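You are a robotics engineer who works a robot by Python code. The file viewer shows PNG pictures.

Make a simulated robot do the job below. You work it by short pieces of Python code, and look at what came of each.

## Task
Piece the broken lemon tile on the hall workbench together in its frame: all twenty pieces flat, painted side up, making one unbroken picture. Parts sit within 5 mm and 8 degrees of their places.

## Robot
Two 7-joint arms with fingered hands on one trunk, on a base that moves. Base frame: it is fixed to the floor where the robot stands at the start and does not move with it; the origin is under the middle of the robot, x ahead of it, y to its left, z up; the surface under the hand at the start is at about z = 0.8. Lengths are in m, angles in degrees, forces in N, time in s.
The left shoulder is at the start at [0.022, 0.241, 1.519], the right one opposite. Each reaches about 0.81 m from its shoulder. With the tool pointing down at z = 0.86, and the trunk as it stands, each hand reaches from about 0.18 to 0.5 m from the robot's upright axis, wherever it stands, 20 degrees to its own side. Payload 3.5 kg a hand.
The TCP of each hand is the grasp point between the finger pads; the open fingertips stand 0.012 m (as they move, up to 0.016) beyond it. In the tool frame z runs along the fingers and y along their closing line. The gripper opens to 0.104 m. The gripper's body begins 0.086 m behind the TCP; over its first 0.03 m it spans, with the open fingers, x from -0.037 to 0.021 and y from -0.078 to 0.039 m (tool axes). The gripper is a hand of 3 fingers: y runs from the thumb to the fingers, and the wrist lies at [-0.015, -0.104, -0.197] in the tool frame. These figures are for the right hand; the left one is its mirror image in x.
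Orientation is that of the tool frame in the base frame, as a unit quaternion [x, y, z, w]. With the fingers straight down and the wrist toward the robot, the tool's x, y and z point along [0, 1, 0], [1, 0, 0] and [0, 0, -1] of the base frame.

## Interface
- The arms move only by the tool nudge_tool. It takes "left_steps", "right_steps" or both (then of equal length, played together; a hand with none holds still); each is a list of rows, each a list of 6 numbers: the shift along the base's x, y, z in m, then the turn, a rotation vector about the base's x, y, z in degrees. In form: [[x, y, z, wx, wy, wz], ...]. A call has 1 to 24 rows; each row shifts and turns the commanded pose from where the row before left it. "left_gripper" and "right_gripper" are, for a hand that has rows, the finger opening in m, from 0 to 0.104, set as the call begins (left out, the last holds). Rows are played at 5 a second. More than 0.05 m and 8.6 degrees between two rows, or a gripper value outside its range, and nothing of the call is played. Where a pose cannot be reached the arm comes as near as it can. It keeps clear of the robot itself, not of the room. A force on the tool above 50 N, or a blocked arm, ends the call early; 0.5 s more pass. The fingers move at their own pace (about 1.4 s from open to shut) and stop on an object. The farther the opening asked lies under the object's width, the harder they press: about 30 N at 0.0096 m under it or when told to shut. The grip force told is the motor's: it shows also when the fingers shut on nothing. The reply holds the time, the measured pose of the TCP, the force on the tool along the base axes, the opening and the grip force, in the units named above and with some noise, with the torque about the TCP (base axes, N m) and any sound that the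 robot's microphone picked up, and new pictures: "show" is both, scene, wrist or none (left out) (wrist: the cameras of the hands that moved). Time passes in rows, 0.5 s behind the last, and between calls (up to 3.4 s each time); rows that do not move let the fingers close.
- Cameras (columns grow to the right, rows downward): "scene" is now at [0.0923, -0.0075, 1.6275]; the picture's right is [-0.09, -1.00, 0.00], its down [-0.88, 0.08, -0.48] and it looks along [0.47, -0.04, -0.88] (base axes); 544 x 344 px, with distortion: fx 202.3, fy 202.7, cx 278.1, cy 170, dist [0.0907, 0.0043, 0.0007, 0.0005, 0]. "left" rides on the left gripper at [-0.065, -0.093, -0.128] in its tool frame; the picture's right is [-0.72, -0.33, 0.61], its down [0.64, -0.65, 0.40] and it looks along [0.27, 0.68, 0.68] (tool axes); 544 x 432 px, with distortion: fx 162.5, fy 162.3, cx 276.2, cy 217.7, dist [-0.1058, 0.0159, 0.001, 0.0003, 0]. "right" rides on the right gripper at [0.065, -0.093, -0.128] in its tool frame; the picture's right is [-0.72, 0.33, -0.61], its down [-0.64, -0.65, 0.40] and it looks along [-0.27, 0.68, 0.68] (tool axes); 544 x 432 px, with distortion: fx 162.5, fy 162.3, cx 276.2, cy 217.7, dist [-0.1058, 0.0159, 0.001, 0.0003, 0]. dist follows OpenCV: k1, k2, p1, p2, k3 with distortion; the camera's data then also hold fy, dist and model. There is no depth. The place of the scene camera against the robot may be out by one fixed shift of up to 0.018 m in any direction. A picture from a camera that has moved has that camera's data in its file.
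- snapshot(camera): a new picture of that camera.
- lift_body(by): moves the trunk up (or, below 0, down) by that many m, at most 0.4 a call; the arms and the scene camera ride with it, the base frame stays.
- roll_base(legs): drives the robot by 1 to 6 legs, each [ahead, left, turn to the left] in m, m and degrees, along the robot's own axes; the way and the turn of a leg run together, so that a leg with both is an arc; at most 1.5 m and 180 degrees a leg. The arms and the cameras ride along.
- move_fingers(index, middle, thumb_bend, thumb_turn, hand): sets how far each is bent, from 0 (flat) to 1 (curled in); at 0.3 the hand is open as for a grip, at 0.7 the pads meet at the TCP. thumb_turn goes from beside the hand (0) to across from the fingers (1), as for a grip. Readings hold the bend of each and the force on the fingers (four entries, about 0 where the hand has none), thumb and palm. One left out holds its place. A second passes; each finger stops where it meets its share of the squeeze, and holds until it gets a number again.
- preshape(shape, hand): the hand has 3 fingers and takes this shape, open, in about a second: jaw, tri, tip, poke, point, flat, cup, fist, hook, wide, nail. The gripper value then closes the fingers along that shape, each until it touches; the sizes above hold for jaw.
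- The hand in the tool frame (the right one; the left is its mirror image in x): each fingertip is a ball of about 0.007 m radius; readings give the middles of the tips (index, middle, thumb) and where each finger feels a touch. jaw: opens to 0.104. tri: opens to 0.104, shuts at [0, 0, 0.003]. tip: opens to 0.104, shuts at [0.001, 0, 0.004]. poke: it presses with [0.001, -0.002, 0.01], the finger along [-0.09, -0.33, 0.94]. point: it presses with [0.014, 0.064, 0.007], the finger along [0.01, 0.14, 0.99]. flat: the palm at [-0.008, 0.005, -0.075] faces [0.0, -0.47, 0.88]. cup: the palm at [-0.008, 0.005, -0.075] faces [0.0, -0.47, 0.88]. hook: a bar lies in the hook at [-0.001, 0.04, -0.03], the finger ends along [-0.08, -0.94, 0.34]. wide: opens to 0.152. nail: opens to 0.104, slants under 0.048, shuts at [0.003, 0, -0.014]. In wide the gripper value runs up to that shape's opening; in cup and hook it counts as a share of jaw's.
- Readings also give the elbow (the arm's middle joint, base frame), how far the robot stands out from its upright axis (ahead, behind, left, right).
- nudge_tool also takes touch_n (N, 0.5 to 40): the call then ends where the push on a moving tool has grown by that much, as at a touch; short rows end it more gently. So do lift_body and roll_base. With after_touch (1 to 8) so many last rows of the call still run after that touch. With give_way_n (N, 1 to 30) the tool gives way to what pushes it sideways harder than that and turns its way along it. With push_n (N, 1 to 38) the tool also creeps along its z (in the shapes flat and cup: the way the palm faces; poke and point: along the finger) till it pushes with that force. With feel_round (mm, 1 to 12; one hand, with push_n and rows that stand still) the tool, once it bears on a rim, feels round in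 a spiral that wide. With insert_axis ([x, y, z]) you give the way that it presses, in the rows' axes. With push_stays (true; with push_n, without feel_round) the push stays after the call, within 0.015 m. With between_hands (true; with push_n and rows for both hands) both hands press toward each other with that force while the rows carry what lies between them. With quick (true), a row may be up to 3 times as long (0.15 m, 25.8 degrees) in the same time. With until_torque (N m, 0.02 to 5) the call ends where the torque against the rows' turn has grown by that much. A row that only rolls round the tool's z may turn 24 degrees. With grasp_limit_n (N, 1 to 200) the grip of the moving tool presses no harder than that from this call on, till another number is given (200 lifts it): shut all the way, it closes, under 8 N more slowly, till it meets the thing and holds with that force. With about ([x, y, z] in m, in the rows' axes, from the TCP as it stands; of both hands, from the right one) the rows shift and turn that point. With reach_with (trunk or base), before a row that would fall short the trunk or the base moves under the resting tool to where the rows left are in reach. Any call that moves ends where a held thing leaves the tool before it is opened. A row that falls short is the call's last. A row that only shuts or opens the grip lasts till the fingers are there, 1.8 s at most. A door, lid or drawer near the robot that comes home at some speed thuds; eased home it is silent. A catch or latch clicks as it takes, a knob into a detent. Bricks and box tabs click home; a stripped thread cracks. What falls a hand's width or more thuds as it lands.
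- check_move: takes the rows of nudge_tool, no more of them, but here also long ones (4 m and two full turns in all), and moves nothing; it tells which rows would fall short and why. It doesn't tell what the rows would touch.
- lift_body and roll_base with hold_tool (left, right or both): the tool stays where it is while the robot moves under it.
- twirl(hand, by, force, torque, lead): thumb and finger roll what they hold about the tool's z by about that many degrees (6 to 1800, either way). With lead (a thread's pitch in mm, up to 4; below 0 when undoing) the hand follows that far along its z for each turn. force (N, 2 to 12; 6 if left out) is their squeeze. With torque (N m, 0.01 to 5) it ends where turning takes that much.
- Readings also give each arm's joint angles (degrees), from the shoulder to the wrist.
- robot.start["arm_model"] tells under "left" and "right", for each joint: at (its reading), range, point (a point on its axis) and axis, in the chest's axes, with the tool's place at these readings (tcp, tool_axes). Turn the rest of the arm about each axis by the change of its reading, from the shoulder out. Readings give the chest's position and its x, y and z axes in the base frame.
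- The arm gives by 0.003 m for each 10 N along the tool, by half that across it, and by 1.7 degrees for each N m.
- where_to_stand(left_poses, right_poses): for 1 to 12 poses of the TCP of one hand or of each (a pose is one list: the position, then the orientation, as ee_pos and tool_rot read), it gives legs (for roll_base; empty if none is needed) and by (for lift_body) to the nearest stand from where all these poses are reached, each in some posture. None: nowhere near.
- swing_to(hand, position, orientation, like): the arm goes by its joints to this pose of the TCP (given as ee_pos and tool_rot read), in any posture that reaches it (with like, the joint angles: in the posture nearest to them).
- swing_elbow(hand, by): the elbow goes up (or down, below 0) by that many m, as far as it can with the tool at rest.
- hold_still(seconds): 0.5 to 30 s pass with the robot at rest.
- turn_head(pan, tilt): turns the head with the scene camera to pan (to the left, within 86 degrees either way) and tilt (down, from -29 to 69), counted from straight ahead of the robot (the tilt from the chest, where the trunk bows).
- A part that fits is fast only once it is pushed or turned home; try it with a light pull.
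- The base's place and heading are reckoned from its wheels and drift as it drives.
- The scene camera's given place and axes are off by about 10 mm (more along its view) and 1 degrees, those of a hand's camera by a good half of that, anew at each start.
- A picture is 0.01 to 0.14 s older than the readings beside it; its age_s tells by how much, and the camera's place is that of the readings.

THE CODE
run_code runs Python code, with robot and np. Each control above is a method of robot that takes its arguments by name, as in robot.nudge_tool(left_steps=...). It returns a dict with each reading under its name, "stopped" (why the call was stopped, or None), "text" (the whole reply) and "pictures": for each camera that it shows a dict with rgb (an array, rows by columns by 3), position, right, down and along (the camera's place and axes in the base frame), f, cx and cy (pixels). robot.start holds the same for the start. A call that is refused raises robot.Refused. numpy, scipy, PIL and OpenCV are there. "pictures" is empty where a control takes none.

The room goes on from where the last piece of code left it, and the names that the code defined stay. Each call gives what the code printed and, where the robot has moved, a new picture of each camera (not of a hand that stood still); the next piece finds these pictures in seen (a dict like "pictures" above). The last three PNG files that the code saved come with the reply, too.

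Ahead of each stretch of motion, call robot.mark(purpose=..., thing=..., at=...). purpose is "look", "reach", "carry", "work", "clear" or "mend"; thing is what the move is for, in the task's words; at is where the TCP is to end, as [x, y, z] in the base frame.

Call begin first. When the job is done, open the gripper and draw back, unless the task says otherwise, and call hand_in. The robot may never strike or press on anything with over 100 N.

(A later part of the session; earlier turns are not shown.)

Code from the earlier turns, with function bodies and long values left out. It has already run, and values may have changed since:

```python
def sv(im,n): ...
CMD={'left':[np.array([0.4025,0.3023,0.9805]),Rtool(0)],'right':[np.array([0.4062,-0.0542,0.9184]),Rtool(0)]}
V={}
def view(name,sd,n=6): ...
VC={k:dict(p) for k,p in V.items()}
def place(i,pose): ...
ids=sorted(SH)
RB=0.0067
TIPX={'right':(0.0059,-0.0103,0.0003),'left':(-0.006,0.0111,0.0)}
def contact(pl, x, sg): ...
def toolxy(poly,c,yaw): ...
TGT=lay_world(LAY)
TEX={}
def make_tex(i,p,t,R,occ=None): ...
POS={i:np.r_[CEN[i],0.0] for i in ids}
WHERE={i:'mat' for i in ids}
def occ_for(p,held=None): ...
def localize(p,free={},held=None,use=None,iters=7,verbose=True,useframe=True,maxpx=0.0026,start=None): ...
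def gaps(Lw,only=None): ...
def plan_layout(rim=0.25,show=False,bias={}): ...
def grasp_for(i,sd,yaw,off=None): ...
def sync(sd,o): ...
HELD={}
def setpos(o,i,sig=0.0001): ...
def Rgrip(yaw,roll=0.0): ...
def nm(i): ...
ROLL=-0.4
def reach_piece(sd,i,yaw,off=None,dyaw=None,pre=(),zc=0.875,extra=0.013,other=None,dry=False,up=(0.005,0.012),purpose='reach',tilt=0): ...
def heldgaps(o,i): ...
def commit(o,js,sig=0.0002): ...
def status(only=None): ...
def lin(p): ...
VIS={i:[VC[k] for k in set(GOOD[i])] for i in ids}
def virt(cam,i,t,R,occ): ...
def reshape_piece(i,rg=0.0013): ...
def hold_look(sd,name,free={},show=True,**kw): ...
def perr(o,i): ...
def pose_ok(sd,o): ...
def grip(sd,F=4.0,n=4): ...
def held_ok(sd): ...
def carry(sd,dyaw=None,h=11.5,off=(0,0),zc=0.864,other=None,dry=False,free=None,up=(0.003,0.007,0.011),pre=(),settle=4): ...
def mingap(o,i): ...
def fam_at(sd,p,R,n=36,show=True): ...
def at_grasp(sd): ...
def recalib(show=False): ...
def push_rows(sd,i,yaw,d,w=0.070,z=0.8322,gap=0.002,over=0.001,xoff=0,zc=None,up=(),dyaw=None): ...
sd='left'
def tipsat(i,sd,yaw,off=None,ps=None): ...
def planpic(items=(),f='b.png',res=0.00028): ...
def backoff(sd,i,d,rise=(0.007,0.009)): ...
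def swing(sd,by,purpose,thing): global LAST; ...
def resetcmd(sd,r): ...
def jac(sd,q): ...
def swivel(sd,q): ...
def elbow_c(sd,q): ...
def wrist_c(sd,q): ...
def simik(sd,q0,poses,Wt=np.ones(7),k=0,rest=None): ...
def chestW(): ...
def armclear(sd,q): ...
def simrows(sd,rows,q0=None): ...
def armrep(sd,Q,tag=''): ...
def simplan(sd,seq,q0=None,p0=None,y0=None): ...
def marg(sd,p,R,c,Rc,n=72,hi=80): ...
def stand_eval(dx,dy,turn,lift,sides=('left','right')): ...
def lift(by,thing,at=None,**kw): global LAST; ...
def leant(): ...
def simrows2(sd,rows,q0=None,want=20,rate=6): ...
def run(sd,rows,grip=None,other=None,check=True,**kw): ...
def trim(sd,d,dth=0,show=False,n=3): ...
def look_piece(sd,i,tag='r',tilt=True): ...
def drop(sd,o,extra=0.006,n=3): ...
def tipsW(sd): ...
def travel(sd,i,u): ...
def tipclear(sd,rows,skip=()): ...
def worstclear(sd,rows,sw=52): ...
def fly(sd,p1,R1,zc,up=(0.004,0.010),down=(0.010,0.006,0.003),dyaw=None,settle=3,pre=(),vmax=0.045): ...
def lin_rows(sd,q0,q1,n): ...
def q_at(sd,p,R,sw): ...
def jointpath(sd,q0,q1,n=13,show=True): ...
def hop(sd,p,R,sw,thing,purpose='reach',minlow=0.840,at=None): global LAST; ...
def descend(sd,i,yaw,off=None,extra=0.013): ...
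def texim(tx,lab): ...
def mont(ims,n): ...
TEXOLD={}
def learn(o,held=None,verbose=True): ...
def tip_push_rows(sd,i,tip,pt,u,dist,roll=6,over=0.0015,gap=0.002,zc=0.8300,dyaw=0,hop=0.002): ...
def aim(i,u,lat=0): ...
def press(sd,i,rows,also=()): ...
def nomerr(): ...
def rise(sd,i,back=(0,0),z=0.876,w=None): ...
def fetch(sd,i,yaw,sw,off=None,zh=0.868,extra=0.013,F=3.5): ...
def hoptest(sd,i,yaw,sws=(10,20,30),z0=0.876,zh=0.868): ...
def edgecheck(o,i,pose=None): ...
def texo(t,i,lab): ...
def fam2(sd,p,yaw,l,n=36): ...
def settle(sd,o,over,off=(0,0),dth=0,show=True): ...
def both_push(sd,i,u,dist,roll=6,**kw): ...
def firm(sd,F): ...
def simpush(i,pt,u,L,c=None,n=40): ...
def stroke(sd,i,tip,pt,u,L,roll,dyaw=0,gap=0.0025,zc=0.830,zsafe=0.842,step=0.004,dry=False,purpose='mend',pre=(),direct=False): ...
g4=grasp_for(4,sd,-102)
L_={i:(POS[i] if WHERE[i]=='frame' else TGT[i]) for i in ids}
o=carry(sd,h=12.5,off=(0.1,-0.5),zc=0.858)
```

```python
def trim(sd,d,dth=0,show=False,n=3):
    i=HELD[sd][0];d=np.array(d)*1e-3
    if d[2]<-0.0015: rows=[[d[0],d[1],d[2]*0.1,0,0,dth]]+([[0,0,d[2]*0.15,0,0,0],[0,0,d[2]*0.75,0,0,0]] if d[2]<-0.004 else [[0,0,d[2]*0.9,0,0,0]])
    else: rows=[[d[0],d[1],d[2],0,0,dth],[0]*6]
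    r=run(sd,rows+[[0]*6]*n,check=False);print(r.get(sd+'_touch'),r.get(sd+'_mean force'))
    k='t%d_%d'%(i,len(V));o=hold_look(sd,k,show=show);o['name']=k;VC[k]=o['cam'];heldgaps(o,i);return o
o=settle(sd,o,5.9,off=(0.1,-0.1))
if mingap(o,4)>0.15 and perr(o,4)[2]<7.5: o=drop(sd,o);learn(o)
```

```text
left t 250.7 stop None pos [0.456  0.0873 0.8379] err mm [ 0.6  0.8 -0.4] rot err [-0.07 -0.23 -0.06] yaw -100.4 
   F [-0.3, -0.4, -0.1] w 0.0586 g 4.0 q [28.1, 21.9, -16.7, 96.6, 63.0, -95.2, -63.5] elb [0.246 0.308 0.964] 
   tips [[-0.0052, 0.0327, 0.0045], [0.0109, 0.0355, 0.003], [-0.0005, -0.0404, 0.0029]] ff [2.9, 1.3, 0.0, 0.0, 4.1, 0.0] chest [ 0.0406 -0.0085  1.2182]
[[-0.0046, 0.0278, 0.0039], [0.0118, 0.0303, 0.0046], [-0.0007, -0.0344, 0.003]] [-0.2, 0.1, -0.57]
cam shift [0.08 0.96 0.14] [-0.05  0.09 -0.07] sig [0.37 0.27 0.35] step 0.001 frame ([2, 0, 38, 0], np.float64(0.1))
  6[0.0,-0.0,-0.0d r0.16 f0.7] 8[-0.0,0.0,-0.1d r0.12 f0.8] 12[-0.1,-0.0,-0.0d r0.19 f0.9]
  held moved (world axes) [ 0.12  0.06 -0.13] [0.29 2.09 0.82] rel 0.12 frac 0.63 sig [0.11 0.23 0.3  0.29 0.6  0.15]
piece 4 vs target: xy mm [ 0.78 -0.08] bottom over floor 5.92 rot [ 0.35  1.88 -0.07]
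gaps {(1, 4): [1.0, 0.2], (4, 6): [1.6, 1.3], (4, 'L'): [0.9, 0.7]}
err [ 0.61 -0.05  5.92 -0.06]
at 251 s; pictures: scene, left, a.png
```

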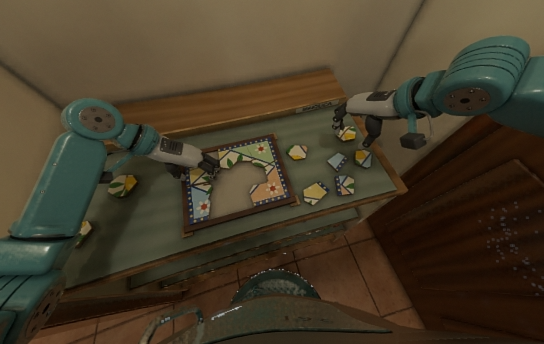

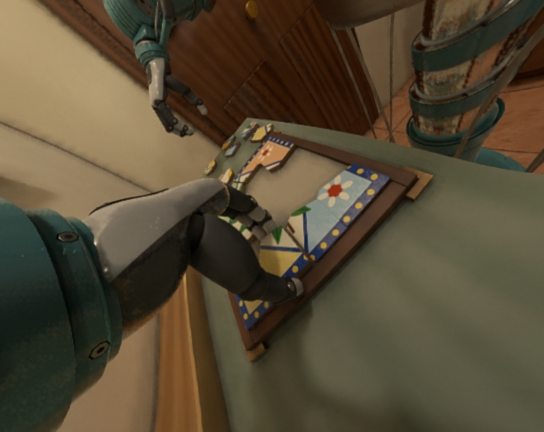

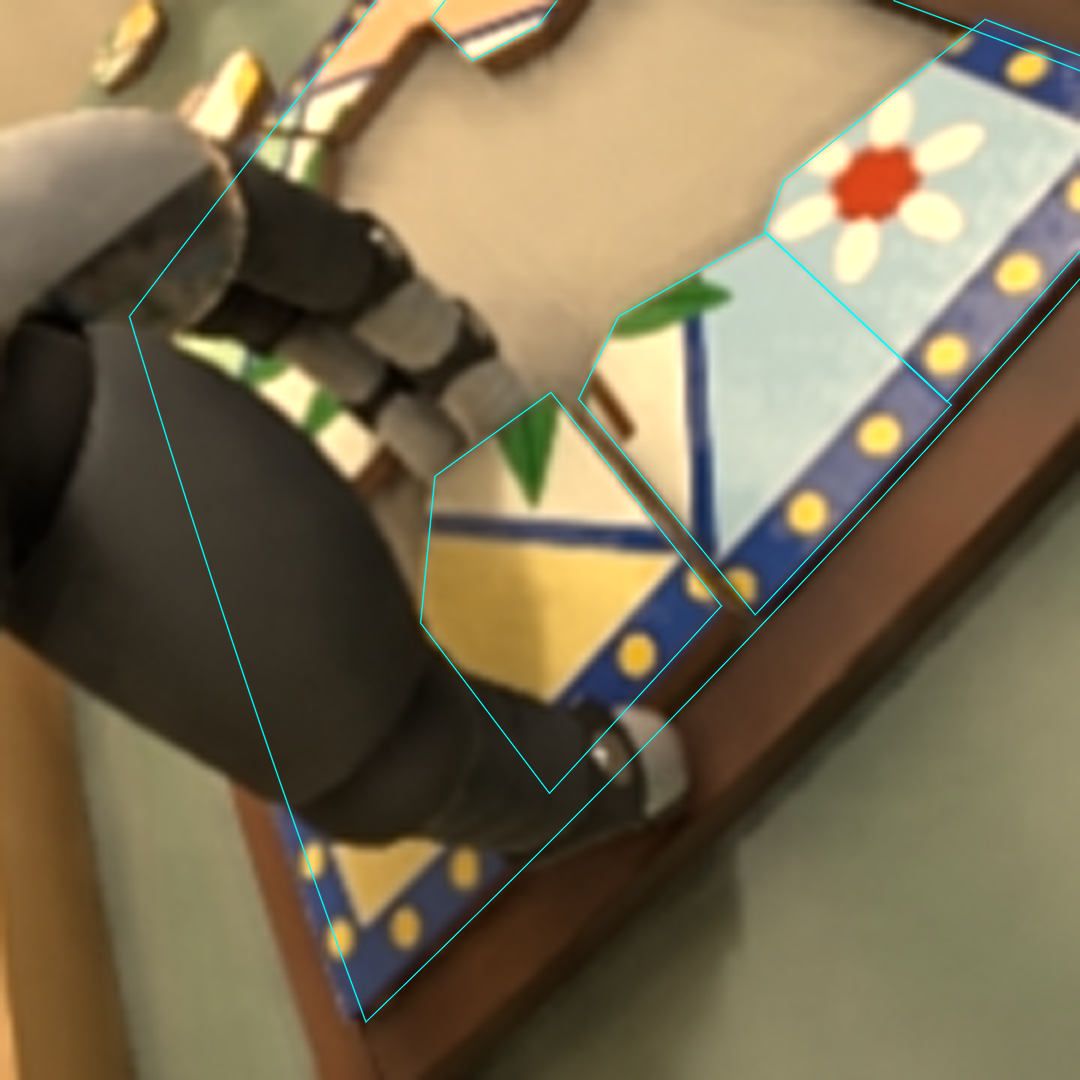

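```python
o=drop(sd,o);learn(o);edgecheck(o,4)
```

```text
left t 252.1 stop None pos [0.4561 0.0872 0.8382] err mm [ 0.7  0.8 -0.1] rot err [-0.07 -0.23 -0.06] yaw -100.4 
   F [0.3, -0.3, 0.6] w 0.0685 g 0.1 q [28.1, 21.9, -16.7, 96.7, 63.0, -95.3, -63.4] elb [0.246 0.308 0.964] 
   tips [[-0.0059, 0.0407, 0.0035], [0.0107, 0.0403, 0.0036], [-0.0001, -0.0415, 0.0037]] ff [0.0, 0.1, 0.1, 0.1, 0.0, 0.1] chest [ 0.0405 -0.0086  1.2182]
None
4 [0.4551 0.0889 0.8293] [-0.08  0.73  1.14] sig [0.35 0.72 1.05 0.63 1.35 0.3 ]
cam shift [0.06 0.92 0.3 ] [-0.05  0.07 -0.08] sig [0.4  0.31 0.37] step 0.001 frame ([1, 0, 38, 0], np.float64(0.11))
  4[0.4,-0.1,-0.6d r0.18 f0.7] 6[0.0,-0.1,-0.1d r0.16 f0.7] 8[-0.0,-0.0,-0.1d r0.12 f0.8] 12[-0.1,-0.0,-0.0d r0.19 f0.9]
shift [ 0.43 -0.14 -0.62]
gaps {(1, 4): [0.5, -0.8], (4, 6): [2.1, 2.3], (4, 'L'): [0.9, 1.1]}
edges out of outline, mm ['20:0.28(8)', '7:0.16(4)', '6:-0.11(25) turn 0.1', 'rim:0.23(7)']
at 252 s; pictures: scene, left, a.png
```

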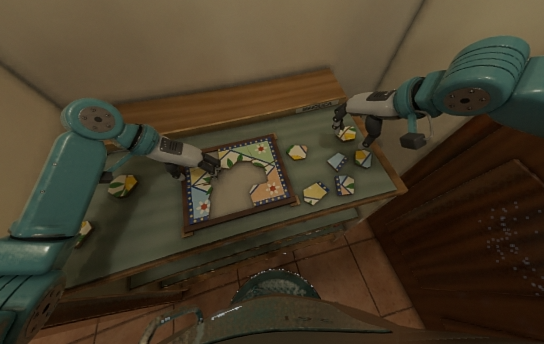

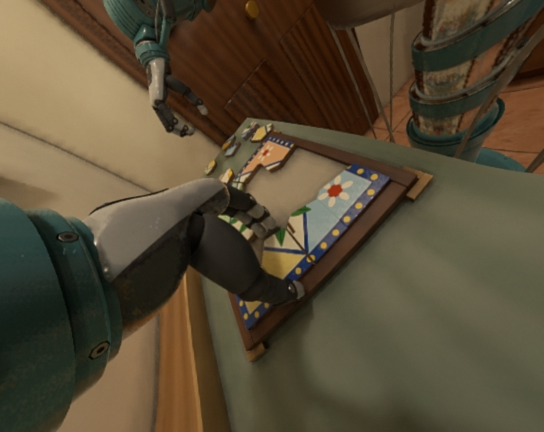

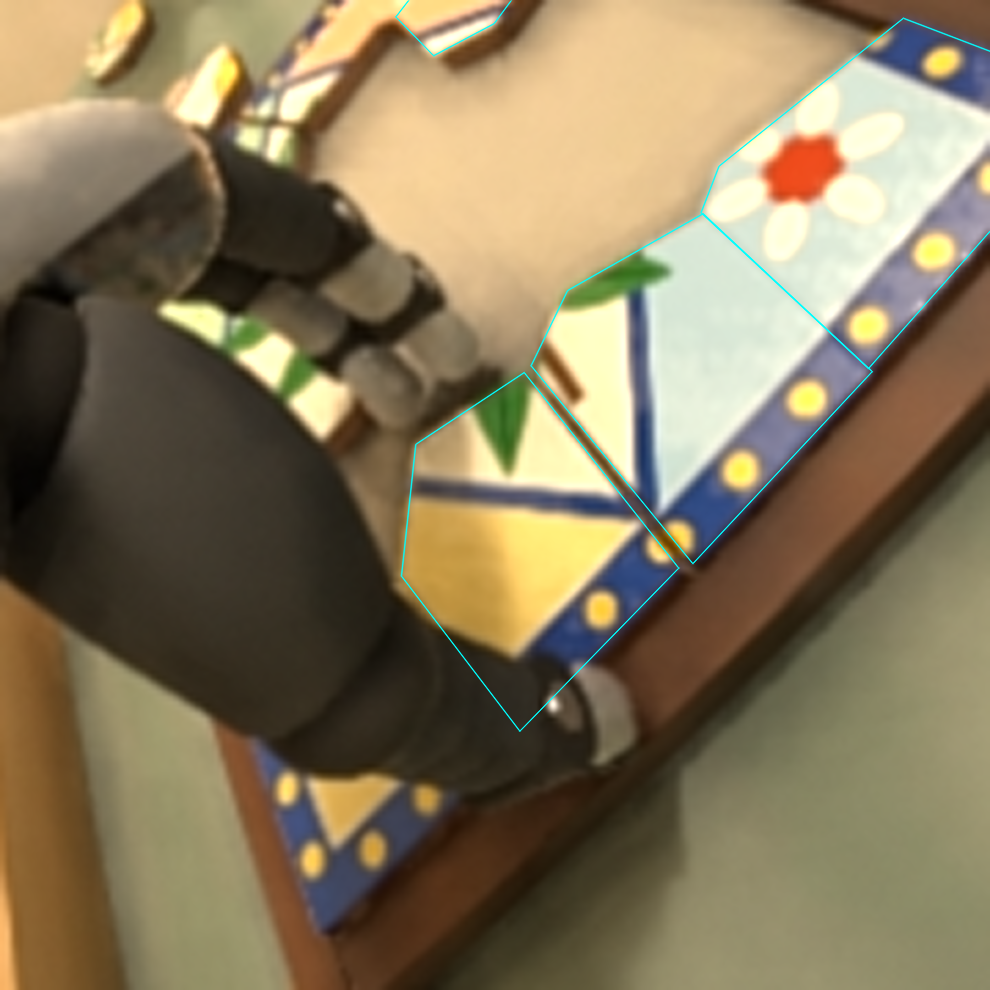

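```python
rows=both_push(sd,4,(-0.35,0.94),0.0014,roll=3.5,over=0.0016);print(np.round(rows,4))
o=press(sd,4,rows,also=[6]);learn(o);plan_layout(rim=0.1,show=True)
```

```text
travel [0.0074 0.0038]
0 [0.8318 0.8317 0.8353] ['4:3.2', '4:0.5', 'rim:3.9']
1 [0.83   0.83   0.8343] ['4:2.9', '4:0.2', 'rim:2.9']
3 [0.83   0.83   0.8343] ['4:1.0', '4:-1.8', 'rim:2.9']
4 [0.83   0.83   0.8343] ['4:-0.9', '4:-3.7', 'rim:3.0']
[[-0.0013  0.0032 -0.0014  2.9229 -0.5545  0.0097]
 [-0.     -0.0001 -0.0014  0.5158 -0.0979  0.0017]
 [ 0.      0.      0.      0.      0.      0.    ]
 [-0.0009  0.0023  0.      0.      0.      0.    ]
 [-0.0009  0.0023  0.      0.      0.      0.    ]
 [ 0.      0.      0.      0.      0.      0.    ]
 [ 0.      0.      0.      0.      0.      0.    ]]
left t 253.6 stop None pos [0.4518 0.0947 0.8368] err mm [-0.6  0.5  1.2] rot err [-0.21 -0.05 -0.07] yaw -100.4 
   F [-0.2, -0.2, -0.8] w 0.0689 g 0.1 q [28.0, 22.8, -18.0, 98.3, 60.9, -96.1, -61.8] elb [0.246 0.31  0.962] 
   tips [[-0.0059, 0.0407, 0.0035], [0.0117, 0.042, 0.0036], [-0.0001, -0.0415, 0.0037]] ff [0.1, 0.3, 0.0, 0.1, 0.1, 0.1] chest [ 0.0405 -0.0086  1.2182]
[None, [0.0117, 0.0358, 0.0053], None] [-0.18, 0.26, -0.05]
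4 [0.4554 0.0897 0.8292] [-0.74  0.1   1.46] sig [0.39 0.72 1.09 0.72 1.58 0.33]
cam shift [-0.21  0.33  0.01] [-0.13  0.07 -0.12] sig [0.4  0.31 0.38] step 0.001 frame ([1, 0, 37, 0], np.float64(0.08))
  4[0.1,1.0,0.3d r0.19 f0.6] 6[0.0,-0.0,0.0d r0.17 f0.7] 8[-0.0,0.0,-0.1d r0.12 f0.8] 12[-0.1,-0.1,-0.0d r0.19 f0.9]
shift [0.14 1.02 0.29]
gaps {(1, 4): [0.1, -0.9], (4, 6): [2.3, 2.3], (4, 'L'): [0.0, -0.0]}
gaps {(6, 12): [-0.3, -0.2], (4, 6): [2.3, 2.3], (6, 'L'): [-0.4, -0.3]}
planned gaps min 0.07 mean 1.08 max 3.27
{(1, 20): [2.0, 1.4], (3, 20): [1.2, 2.4], (3, 7): [0.8, 1.3], (3, 15): [0.1, 0.7], (2, 15): [0.8, 1.6], (11, 15): [1.0, 1.3], (11, 16): [3.3, 2.3], (10, 16): [1.0, 0.3], (5, 16): [1.0, 1.1], (8, 19): [1.2, 1.1], (8, 9): [1.0, 0.7], (8, 16): [1.3, 1.1], (17, 19): [1.4, 1.2], (17, 18): [0.8, 0.8], (12, 17): [1.0, 1.0], (12, 18): [1.3, 1.1], (6, 18): [1.4, 0.7], (6, 7): [0.8, 2.3], (4, 20): [1.3, 1.1], (4, 7): [1.7, 1.8], (18, 19): [1.0, 1.6], (7, 20): [0.9, 0.8], (7, 18): [0.7, 1.0], (7, 9): [0.9, 1.1], (7, 15): [1.7, 1.4], (9, 19): [0.7, 0.6], (9, 18): [0.8, 1.0], (9, 15): [0.7, 0.4], (9, 16): [0.9, 1.2], (15, 16): [0.4, 0.6], (20, 'F'): [0.4, 0.8], (19, 'N'): [0.5, 0.4], (17, 'N'): [0.6, 0.6]}
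at 254 s; pictures: scene, left, a.png
```

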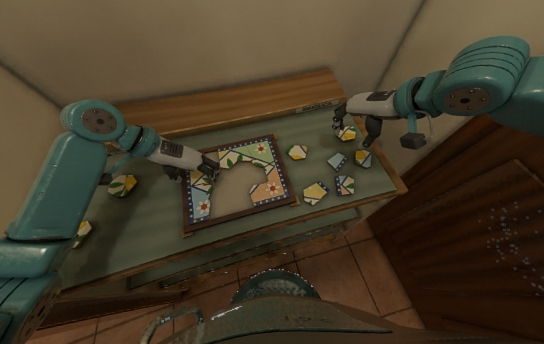

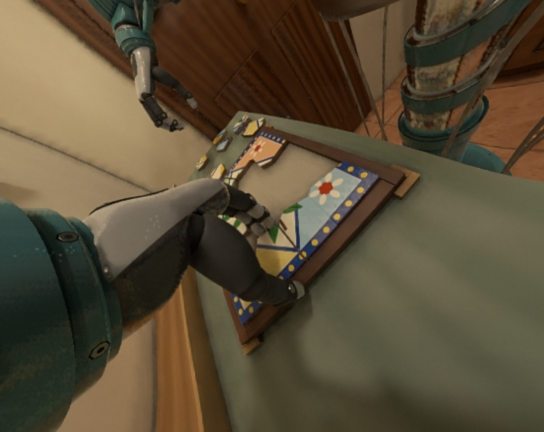

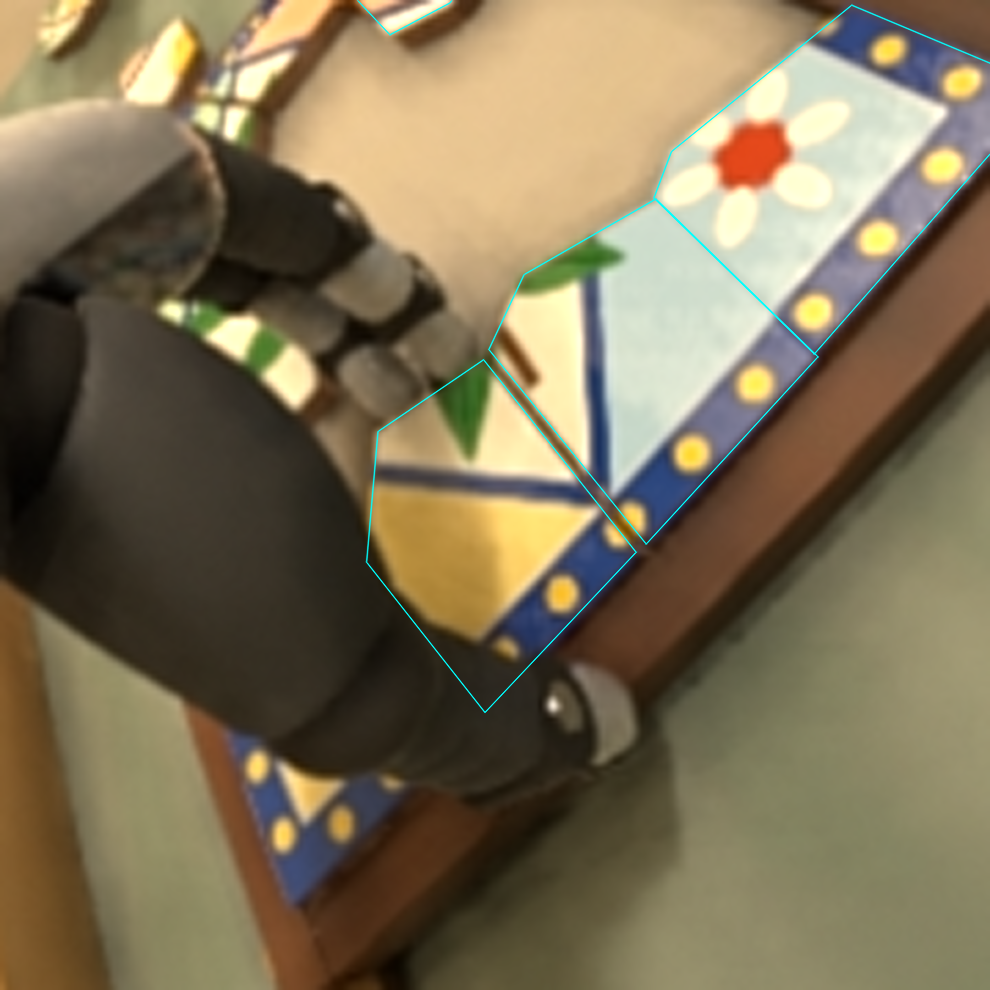

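```python
def margins(i,sd,yaw,off=None):
    g=grasp_for(i,sd,yaw,off);pl=place(i,POS[i]);out=[]
    for k in range(3):
        pt=toolxy(pl,POS[i][:2],yaw)+[g['off'],0];y,a=contact(pt,TIPX[sd][k],1 if k<2 else -1);c=np.array([TIPX[sd][k],y]);cp=c-RB*np.array([np.sin(np.radians(a)),np.cos(np.radians(a))*(1 if k<2 else -1)])
        out.append(round(float(np.linalg.norm(pt-cp,axis=1).min())*1e3,1))
    return 'piece %d %s yaw %d off %.1f w %.0f angs %s dy %.1f to nearest corner %s'%(i,sd[0],yaw,g['off']*1e3,g['w']*1e3,g['angs'],g['dy']*1e3,out)
for it in [(7,'left',-9),(7,'left',45),(7,'left',87),(7,'left',126),(7,'left',-57),(9,'left',57),(9,'left',-6),(17,'right',27),(19,'right',-9),(19,'right',-51),(20,'right',21),(16,'right',111),(16,'right',-12),(16,'right',48),(15,'right',-6),(15,'right',51),(18,'right',60)]: print(margins(*it))
planpic([(7,'left',-9),(16,'right',111),(19,'right',-9),(20,'right',21)],'a.png');planpic([(7,'left',45),(16,'right',-12),(17,'right',27)],'b.png')
```

```text
piece 7 l yaw -9 off 1.0 w 61 angs [-4, -4, -8] dy -1.3 to nearest corner [11.0, 1.9, 3.2]
piece 7 l yaw 45 off 4.0 w 55 angs [-5, -5, -8] dy -1.4 to nearest corner [7.2, 0.6, 19.7]
piece 7 l yaw 87 off 2.0 w 62 angs [-6, -6, 0] dy -1.7 to nearest corner [6.4, 1.0, 0.0]
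piece 7 l yaw 126 off 1.0 w 59 angs [9, 9, 10] dy 2.6 to nearest corner [2.5, 12.0, 4.9]
piece 7 l yaw -57 off 3.0 w 59 angs [-7, -5, -12] dy -2.1 to nearest corner [9.8, 0.0, 10.8]
piece 9 l yaw 57 off 1.0 w 48 angs [-2, -2, 1] dy -0.5 to nearest corner [9.8, 9.1, 20.4]
piece 9 l yaw -6 off 1.0 w 54 angs [3, 3, 3] dy 0.8 to nearest corner [11.0, 4.1, 9.5]
piece 17 r yaw 27 off -1.0 w 38 angs [-5, -5, -9] dy 1.3 to nearest corner [14.3, 13.9, 23.6]
piece 19 r yaw -9 off -1.0 w 54 angs [-2, -2, -1] dy 0.6 to nearest corner [12.2, 2.4, 16.8]
piece 19 r yaw -51 off 0.0 w 65 angs [4, 4, -3] dy -1.0 to nearest corner [3.8, 1.9, 0.0]
piece 20 r yaw 21 off -1.0 w 42 angs [-6, -6, -5] dy 1.7 to nearest corner [12.9, 24.0, 24.9]
piece 16 r yaw 111 off -1.0 w 57 angs [4, 4, 5] dy -1.3 to nearest corner [9.7, 12.0, 2.2]
piece 16 r yaw -12 off -1.0 w 48 angs [-9, -9, -7] dy 2.5 to nearest corner [6.4, 18.0, 9.1]
piece 16 r yaw 48 off -1.0 w 55 angs [-14, -14, -13] dy 3.9 to nearest corner [5.7, 6.9, 6.4]
piece 15 r yaw -6 off -1.0 w 49 angs [1, 1, -2] dy -0.2 to nearest corner [9.3, 15.3, 17.7]
piece 15 r yaw 51 off -1.0 w 53 angs [-3, -3, -8] dy 0.9 to nearest corner [11.2, 2.2, 9.8]
piece 18 r yaw 60 off -1.0 w 41 angs [2, 2, 2] dy -0.5 to nearest corner [14.3, 9.9, 22.2]
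at 254 s; pictures: a.png, b.png
```

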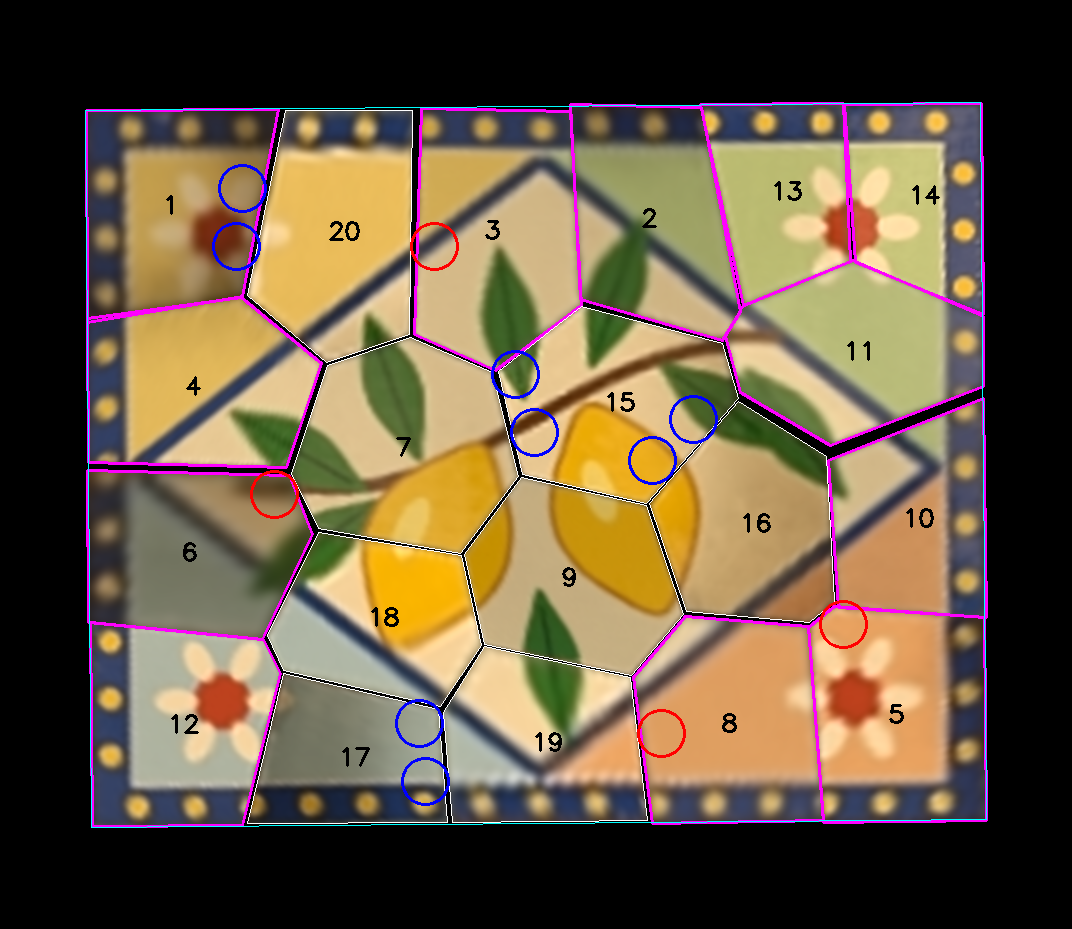

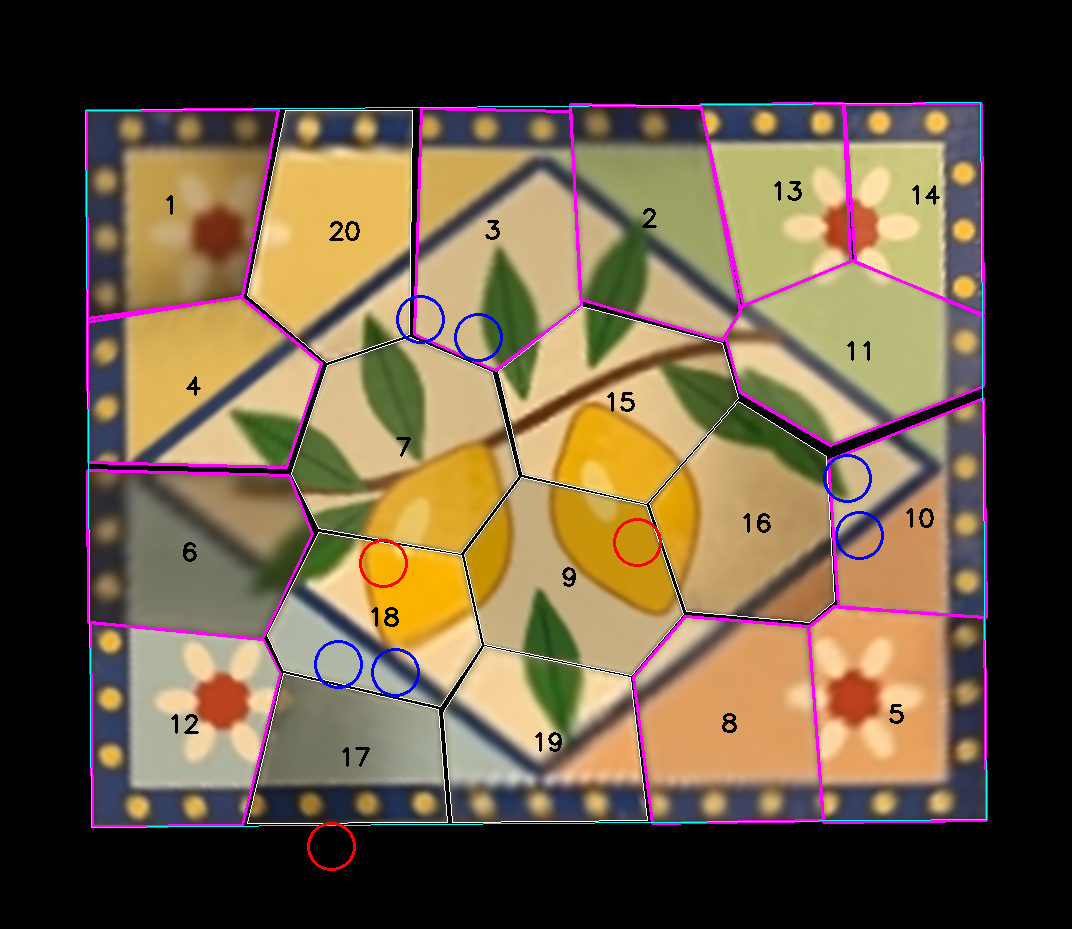

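```python
print(margins(7,'left',-9,0.0035),margins(19,'right',-9,-0.005),margins(16,'right',111,0.0005),margins(16,'right',111,-0.0025),sep='\n')
hoptest(sd,7,-9,sws=(5,15),z0=0.876,zh=0.872)
o=rise(sd,4,(0.001,-0.003),z=0.876,w=0.072)
g7=grasp_for(7,'left',-9,0.0035);hop('left',np.r_[g7['tcp'],0.872],Rgrip(-9,ROLL),8,nm(7))
k='v7_%d'%len(V);o=localize(view(k,'left'),free={j:(0.0003,0.6) for j in (1,4,6,12,3,2,7)});sync('left',o);learn(o);commit(o,[1,4,6,3,2]);status([4,3]);VC[k]=o['cam']
sd='right'
k='v17_%d'%len(V);o=localize(view(k,sd),free={17:(0.0005,1)});sync(sd,o)
o=reach_piece(sd,17,27,off=-0.0005,zc=0.885,up=());learn(o)
if pose_ok(sd,o): o=grip(sd,F=4.0);print(held_ok(sd));edgecheck(o,17)
```

```text
piece 7 l yaw -9 off 3.5 w 61 angs [-4, -4, -8] dy -1.3 to nearest corner [8.5, 4.5, 5.7]
piece 19 r yaw -9 off -5.0 w 54 angs [-2, -2, -1] dy 0.6 to nearest corner [8.2, 6.4, 19.7]
piece 16 r yaw 111 off 0.5 w 57 angs [4, 4, 5] dy -1.3 to nearest corner [11.2, 10.5, 0.7]
piece 16 r yaw 111 off -2.5 w 57 angs [4, 4, 5] dy -1.3 to nearest corner [8.2, 13.5, 3.7]
  arm: wall 73 mm, bench 37 mm, joint margin 14 (j6), |j6|min 91, end elbow [0.149 0.274 0.92 ] sw 5
   sw 5 [  9.   9.  21. 123.  18. -91. -12.] low 0.860 high 0.881 xmax 0.496
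  arm: wall 73 mm, bench 41 mm, joint margin 14 (j6), |j6|min 88, end elbow [0.142 0.314 0.929] sw 15
   sw 15 [  6.  17.  17. 123.  23. -88.  -4.] low 0.856 high 0.876 xmax 0.489
left t 254.9 stop None pos [0.4524 0.092  0.8753] err mm [-1.   0.7 -0.5] rot err [-0.08  0.05 -0.18] yaw -100.5 
   F [-0.2, 0.3, 0.2] w 0.0732 g 0.1 q [31.8, 24.6, -18.9, 102.4, 64.6, -99.4, -55.8] elb [0.259 0.315 0.975] 
   tips [[-0.0058, 0.0431, 0.0039], [0.0107, 0.0427, 0.0048], [-0.0006, -0.0448, 0.0027]] ff [0.0, 0.0, 0.1, 0.0, 0.0, 0.0] chest [ 0.0399 -0.0082  1.2184]
cam shift [-0.43  0.73  0.91] [-0.04  0.14 -0.07] sig [0.43 0.33 0.39] step 0.001 frame ([0, 0, 38, 0], np.float64(0.15))
  3[-0.0,-0.1,0.1d r0.09 f0.1] 4[-0.0,0.1,-0.2d r0.13 f0.8] 6[0.1,0.1,-0.1d r0.18 f0.7] 8[-0.1,0.0,-0.1d r0.11 f0.8] 12[-0.1,-0.0,-0.0d r0.17 f0.9]
gaps {(1, 4): [0.2, -1.0], (4, 6): [2.2, 2.2], (4, 'L'): [-0.1, -0.1]}
  arm: wall 67 mm, bench 40 mm, joint margin 16 (j6), |j6|min 90, end elbow [0.146 0.284 0.922] sw 8
lowest tip 0.86
left t 256.5 stop None pos [0.4862 0.2725 0.8726] err mm [-0.3  0.2  0.9] rot err [-0.34  0.08  0.11] yaw -8.6 
   F [-0.1, 0.7, -0.5] w 0.0732 g 0.1 q [7.9, 11.8, 19.5, 122.8, 20.2, -90.1, -8.3] elb [0.146 0.287 0.923] 
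   tips [[-0.0058, 0.0431, 0.0039], [0.0107, 0.0427, 0.0048], [-0.0006, -0.0448, 0.0027]] ff [0.0, 0.0, 0.0, 0.0, 0.0, 0.0] chest [ 0.0401 -0.008   1.2179]
cam shift [-1.53  0.31 -0.37] [-0.19 -0.02  0.07] sig [0.24 0.23 0.15] step 0.001 frame ([31, 0, 0, 0], np.float64(0.15))
  1[0.1,0.3,0.3d r0.11 f0.8] 2[-0.0,-0.0,0.1d r0.18 f0.8] 3[-0.1,-0.0,0.1d r0.05 f0.8] 4[-0.2,-0.1,0.1d r0.05 f0.8] 6[-0.2,-0.3,0.3d r0.16 f0.7] 7[-0.2,0.1,-0.2d r0.23 f0.8] 9[0.1,0.0,0.0d r0.11 f0.9] 13[0.1,-0.0,0.0d r0.07 f0.7] 14[0.1,0.0,-0.0d r0.11 f0.2]
gaps {(1, 4): [0.6, -0.7], (2, 3): [-0.3, 0.0], (4, 6): [2.0, 2.3], (3, 'F'): [0.5, 1.6], (4, 'L'): [0.0, 0.0]}
cam shift [-1.34 -0.41  0.17] [-0.01 -0.01  0.01] sig [0.24 0.17 0.19] step 0.002 frame ([1, 0, 11, 0], np.float64(0.16))
  2[-0.1,0.1,-0.1d r0.20 f0.8] 3[-0.2,0.1,-0.0d r0.13 f0.8] 4[0.0,0.0,-0.1d r0.20 f0.8] 5[0.1,0.0,0.0d r0.18 f0.8] 6[0.1,0.1,-0.0d r0.19 f0.7] 8[0.1,-0.1,-0.2d r0.09 f0.8] 10[-0.0,0.1,-0.1d r0.20 f0.8] 11[-0.2,0.2,0.3d r0.06 f0.8] 12[0.1,-0.0,0.0d r0.16 f0.8] 13[-0.1,0.0,-0.1d r0.10 f0.7] 14[-0.1,0.0,-0.0d r0.21 f0.7] 16[-0.0,0.0,0.0d r0.09 f0.8] 17[0.1,-0.1,-0.0d r0.21 f0.8] 18[-0.1,-0.1,-0.1d r0.06 f0.8] 19[0.0,-0.0,-0.0d r0.17 f0.8] 20[0.1,-0.0,-0.1d r0.06 f0.9]
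{'i': 17, 'sd': 'right', 'yaw': 27, 'off': np.float64(-0.0005), 'tcp': array([ 0.4047, -0.2967]), 'w': np.float64(0.0374), 'dy': np.float64(0.0013), 'angs': [-5, -5, -9], 'worst': np.float64(8.960845385230456)}
clear mm {17: (4.6, 3)} rows 9
  arm: wall 83 mm, bench 134 mm, joint margin 24 (j4), |j6|min 44, end elbow [ 0.095 -0.511  1.085] sw 81
  arm: wall 83 mm, bench 134 mm, joint margin 24 (j4), |j6|min 44, end elbow [ 0.095 -0.511  1.085] sw 81
right t 258.3 stop None pos [ 0.409  -0.2954  0.8266] err mm [-0.4  1.4  2.9] rot err [ 0.12  0.14 -0.32] yaw 27.1 
   F [0.0, 0.0, 0.1] w 0.0512 g 0.1 q [44.6, 58.9, -63.7, 111.6, 48.8, -44.4, 17.4] elb [ 0.095 -0.508  1.082] 
   tips [[0.0062, 0.0321, 0.0043], [-0.0109, 0.0328, 0.0042], [0.0011, -0.0338, 0.0029]] ff [0.1, 0.0, 0.0, 0.1, 0.0, 0.0] chest [ 0.0401 -0.0081  1.2179]
cam shift [-0.38  0.57  1.36] [ 0.04 -0.06 -0.02] sig [0.14 0.13 0.14] step 0.002 frame ([0, 0, 5, 0], np.float64(0.03))
  5[0.1,0.0,0.0d r0.15 f0.9] 6[-0.0,0.0,0.0d r0.19 f0.4] 8[0.1,-0.1,-0.2d r0.08 f0.8] 10[-0.0,0.1,-0.0d r0.19 f0.8] 11[-0.3,0.1,0.4d r0.07 f0.8] 13[-0.1,0.1,-0.1d r0.13 f0.7] 14[-0.0,0.0,0.0d r0.20 f0.7] 16[-0.0,0.0,0.0d r0.07 f0.8] 17[-0.1,-0.1,-0.3d r0.20 f0.6] 18[-0.1,-0.1,-0.1d r0.10 f0.7] 19[0.0,-0.0,-0.0d r0.22 f0.8] 20[0.1,-0.0,-0.0d r0.05 f0.9]
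tool error mm [1.09 1.23 1.59] [ 0.06  0.07 -0.22] None
sharper templates [20]
right t 259.5 stop None pos [ 0.4081 -0.2973  0.825 ] err mm [-0.3  0.7  3.2] rot err [ 0.12  0.14 -0.32] yaw 27.1 
   F [0.4, 0.0, 0.2] w 0.0349 g 3.8 q [44.3, 59.2, -63.8, 111.5, 48.7, -44.0, 17.3] elb [ 0.093 -0.51   1.085] 
   tips [[0.0063, 0.0235, 0.0036], [-0.0104, 0.023, 0.0039], [-0.0004, -0.0263, 0.0027]] ff [2.5, 0.6, 0.0, 0.0, 3.0, 0.1] chest [ 0.0401 -0.0081  1.2179]
[[0.0061, 0.0171, 0.0039], [-0.011, 0.0163, 0.0044], [0.0017, -0.0198, 0.003]]
cam shift [-0.48  0.23  0.83] [-0.03 -0.09 -0.06] sig [0.15 0.13 0.14] step 0.000 frame ([0, 0, 4, 0], np.float64(0.04))
  5[0.1,0.0,0.0d r0.15 f0.9] 6[-0.0,0.0,0.0d r0.19 f0.4] 8[0.1,-0.1,-0.2d r0.09 f0.8] 10[-0.0,0.0,-0.1d r0.19 f0.8] 11[-0.3,0.1,0.4d r0.08 f0.8] 14[-0.0,0.0,-0.1d r0.20 f0.7] 16[-0.0,0.1,0.0d r0.08 f0.8] 17[-2.2,-1.4,0.5d r0.19 f0.5] 18[-0.1,-0.1,-0.0d r0.10 f0.7] 19[0.0,-0.0,-0.0d r0.22 f0.8] 20[0.1,-0.0,-0.0d r0.05 f0.9]
in hand [-0.42 -2.3   1.87] tool [ 0.4043 -0.2973  0.8234]
True
edges out of outline, mm ['rim:0.13(4)', '12:0.21(20) turn 0.9']
at 260 s; pictures: scene, right, left, a.png
```

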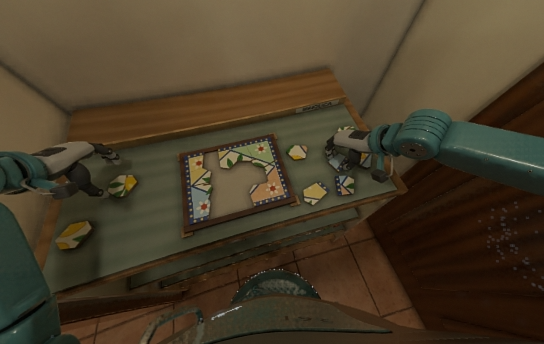

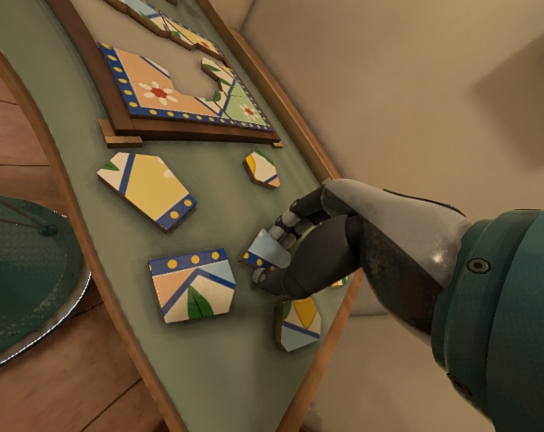

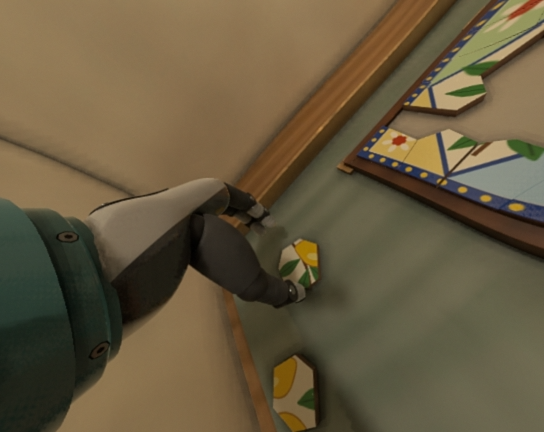

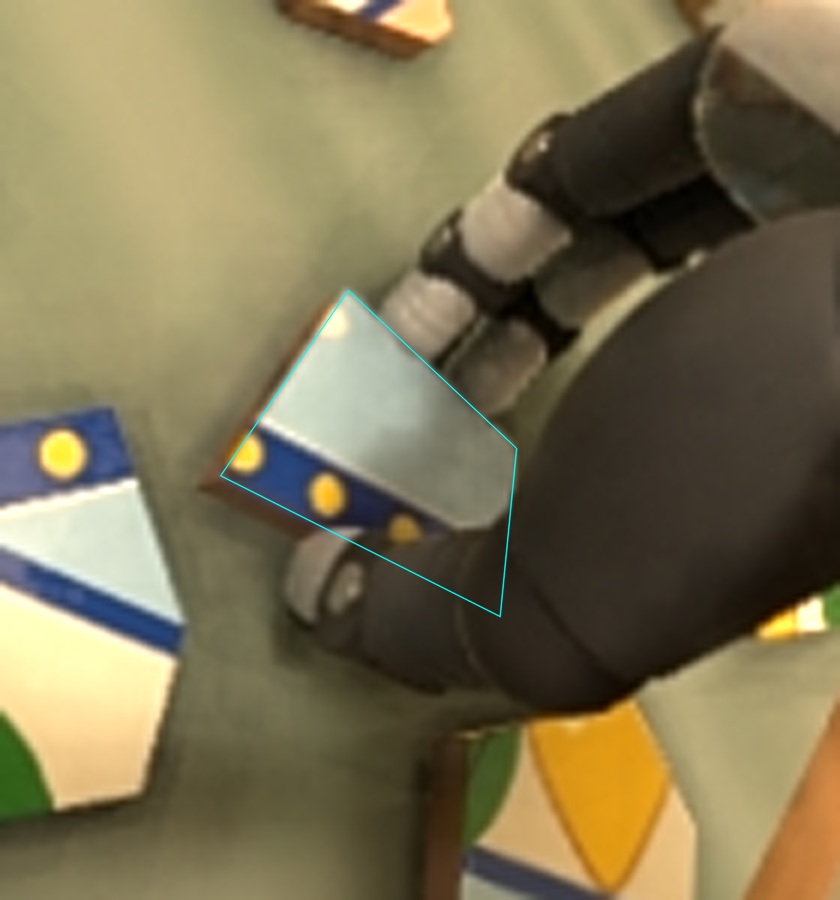

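```python
CMD['right'][0][2]+=0.0026
def adopt(o,i,held=None):
    t,R=o['P'][i];occ=occ_for(o['cam'],held);TEXOLD.setdefault(i,[]).append(TEX[i]);TEX[i]=make_tex(i,o['cam'],t,R,occ);VIS[i].append(virt(o['cam'],i,t,R,occ));setpos(o,i)
kg=[k for k in V if k.startswith('h17_')][-1];o19=o
edgecheck(o,19);edgecheck(o,20);edgecheck(o,18);edgecheck(o,16)
adopt(o,19);print([(i,round(reshape_piece(i)*1e3,2)) for i in (19,20,18,16,15,7,9)]);edgecheck(o,19)
sv(mont([texo(TEX[i],i,str(i)) for i in (19,20,18,16,15,7,9,17)],4),'b.png')
plan_layout(rim=0.1,show=True)
o=carry(sd,dyaw=-35,h=12.5,off=(0.3,0.0),zc=0.866)
if o is not None: edgecheck(o,17)
```

```text
edges out of outline, mm ['17:0.07(13) turn -0.1', '18:0.37(9)', '9:0.31(16) turn 0.2', '8:-0.19(18) turn -0.5', 'rim:-0.90(21) turn 0.4']
edges out of outline, mm ['1:-0.24(25) turn -0.1', 'rim:-0.42(14) turn 0.0', '3:0.00(29) turn 0.0', '7:-0.05(10) turn 0.2', '4:-0.00(12) turn 0.2']
edges out of outline, mm ['9:-0.14(5)', '19:0.19(8)', '17:0.22(21) turn 0.1', '12:0.01(3)', '6:-0.44(13) turn -0.7']
edges out of outline, mm ['10:-0.46(16) turn -0.4', '5:-0.15(3)', '8:0.10(14) turn -0.7', '9:0.32(14) turn -0.6', '15:0.07(16) turn 0.0', '11:-1.78(13) turn 3.9']
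[(19, np.float64(1.1)), (20, np.float64(0.09)), (18, np.float64(0.47)), (16, np.float64(0.06)), (15, np.float64(0.25)), (7, np.float64(0.18)), (9, np.float64(0.1))]
edges out of outline, mm ['17:-0.03(14) turn -0.2', '18:-0.03(9)', '9:-0.07(16) turn 0.0', '8:-0.05(19) turn 0.0', 'rim:-1.01(22) turn 0.6']
planned gaps min 0.03 mean 1.05 max 3.28
{(1, 20): [2.2, 1.4], (3, 20): [1.3, 2.6], (3, 7): [0.7, 1.2], (3, 15): [0.0, 0.6], (2, 15): [0.8, 1.6], (11, 15): [0.7, 1.3], (11, 16): [3.3, 2.2], (10, 16): [1.0, 0.3], (5, 16): [1.0, 1.1], (8, 19): [1.3, 1.0], (8, 9): [1.0, 0.7], (8, 16): [1.3, 1.1], (17, 19): [1.4, 1.2], (17, 18): [0.7, 0.7], (12, 17): [1.0, 1.0], (12, 18): [1.3, 1.2], (6, 18): [1.1, 0.7], (6, 7): [0.7, 2.3], (4, 20): [1.3, 1.2], (4, 7): [1.4, 1.8], (18, 19): [1.0, 1.3], (7, 20): [0.8, 0.8], (7, 18): [0.6, 0.9], (7, 9): [0.7, 1.2], (7, 15): [1.6, 1.4], (9, 19): [0.5, 0.6], (9, 18): [0.9, 1.0], (9, 15): [0.6, 0.4], (9, 16): [0.9, 1.1], (15, 16): [0.4, 0.6], (20, 'F'): [0.5, 0.7], (19, 'N'): [0.3, 0.3], (17, 'N'): [0.5, 0.5]}
clear mm {12: (2.5, 19)} rows 24
  arm: wall 92 mm, bench 78 mm, joint margin 8 (j6), |j6|min 44, end elbow [ 0.191 -0.215  0.968] sw 41
  arm: wall 92 mm, bench 97 mm, joint margin 13 (j6), |j6|min 44, end elbow [ 0.295 -0.223  1.091] sw 87
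right t 264.4 stop None pos [0.3557 0.048  0.8428] err mm [-2.2  1.5 -2. ] rot err [-0.06 -0.05  0.07] yaw -8.3 
   F [0.8, -0.4, 0.3] w 0.0331 g 3.5 q [47.0, -5.4, -86.0, 100.9, 2.6, -105.7, 85.5] elb [ 0.222 -0.224  0.991] 
   tips [[0.0063, 0.0235, 0.0036], [-0.0104, 0.023, 0.0039], [-0.0004, -0.0263, 0.0027]] ff [2.9, 1.0, 0.0, 0.0, 4.1, 0.0] chest [ 0.0401 -0.0081  1.2179]
[[0.007, 0.0183, 0.0044], [-0.0116, 0.0165, 0.0042], [0.0009, -0.0202, 0.0032]]
cam shift [-2.32 -0.55 -0.84] [-0.03  0.05  0.04] sig [0.22 0.21 0.24] step 0.001 frame ([0, 0, 0, 20], np.float64(0.06))
  1[0.0,0.0,-0.0d r0.14 f0.8] 3[0.0,0.0,0.0d r0.19 f0.4] 4[0.1,0.1,-0.2d r0.07 f0.8] 5[-0.0,-0.0,0.0d r0.23 f0.4] 6[0.3,0.1,-0.0d r0.12 f0.7] 7[0.0,0.0,-0.0d r0.19 f0.8] 8[-0.1,-0.1,0.0d r0.24 f0.1] 12[-0.1,-0.3,-0.0d r0.14 f0.9] 20[-0.0,-0.0,0.0d r0.15 f0.8]
  held moved (world axes) [0.02 0.06 0.01] [ 0.59  0.09 -0.99] rel 0.17 frac 0.46 sig [0.22 0.23 0.33 0.76 0.86 0.45]
piece 17 vs target: xy mm [-0.21 -0.07] bottom over floor 11.90 rot [ 0.42  0.18 -0.53]
gaps {(12, 17): [0.9, 0.5], (17, 'N'): [0.1, 0.6]}
err [-0.22 -0.04 11.9  -0.52]
edges out of outline, mm ['rim:-0.63(5)', '12:0.54(20) turn 1.8']
at 264 s; pictures: scene, right, b.png, a.png
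```

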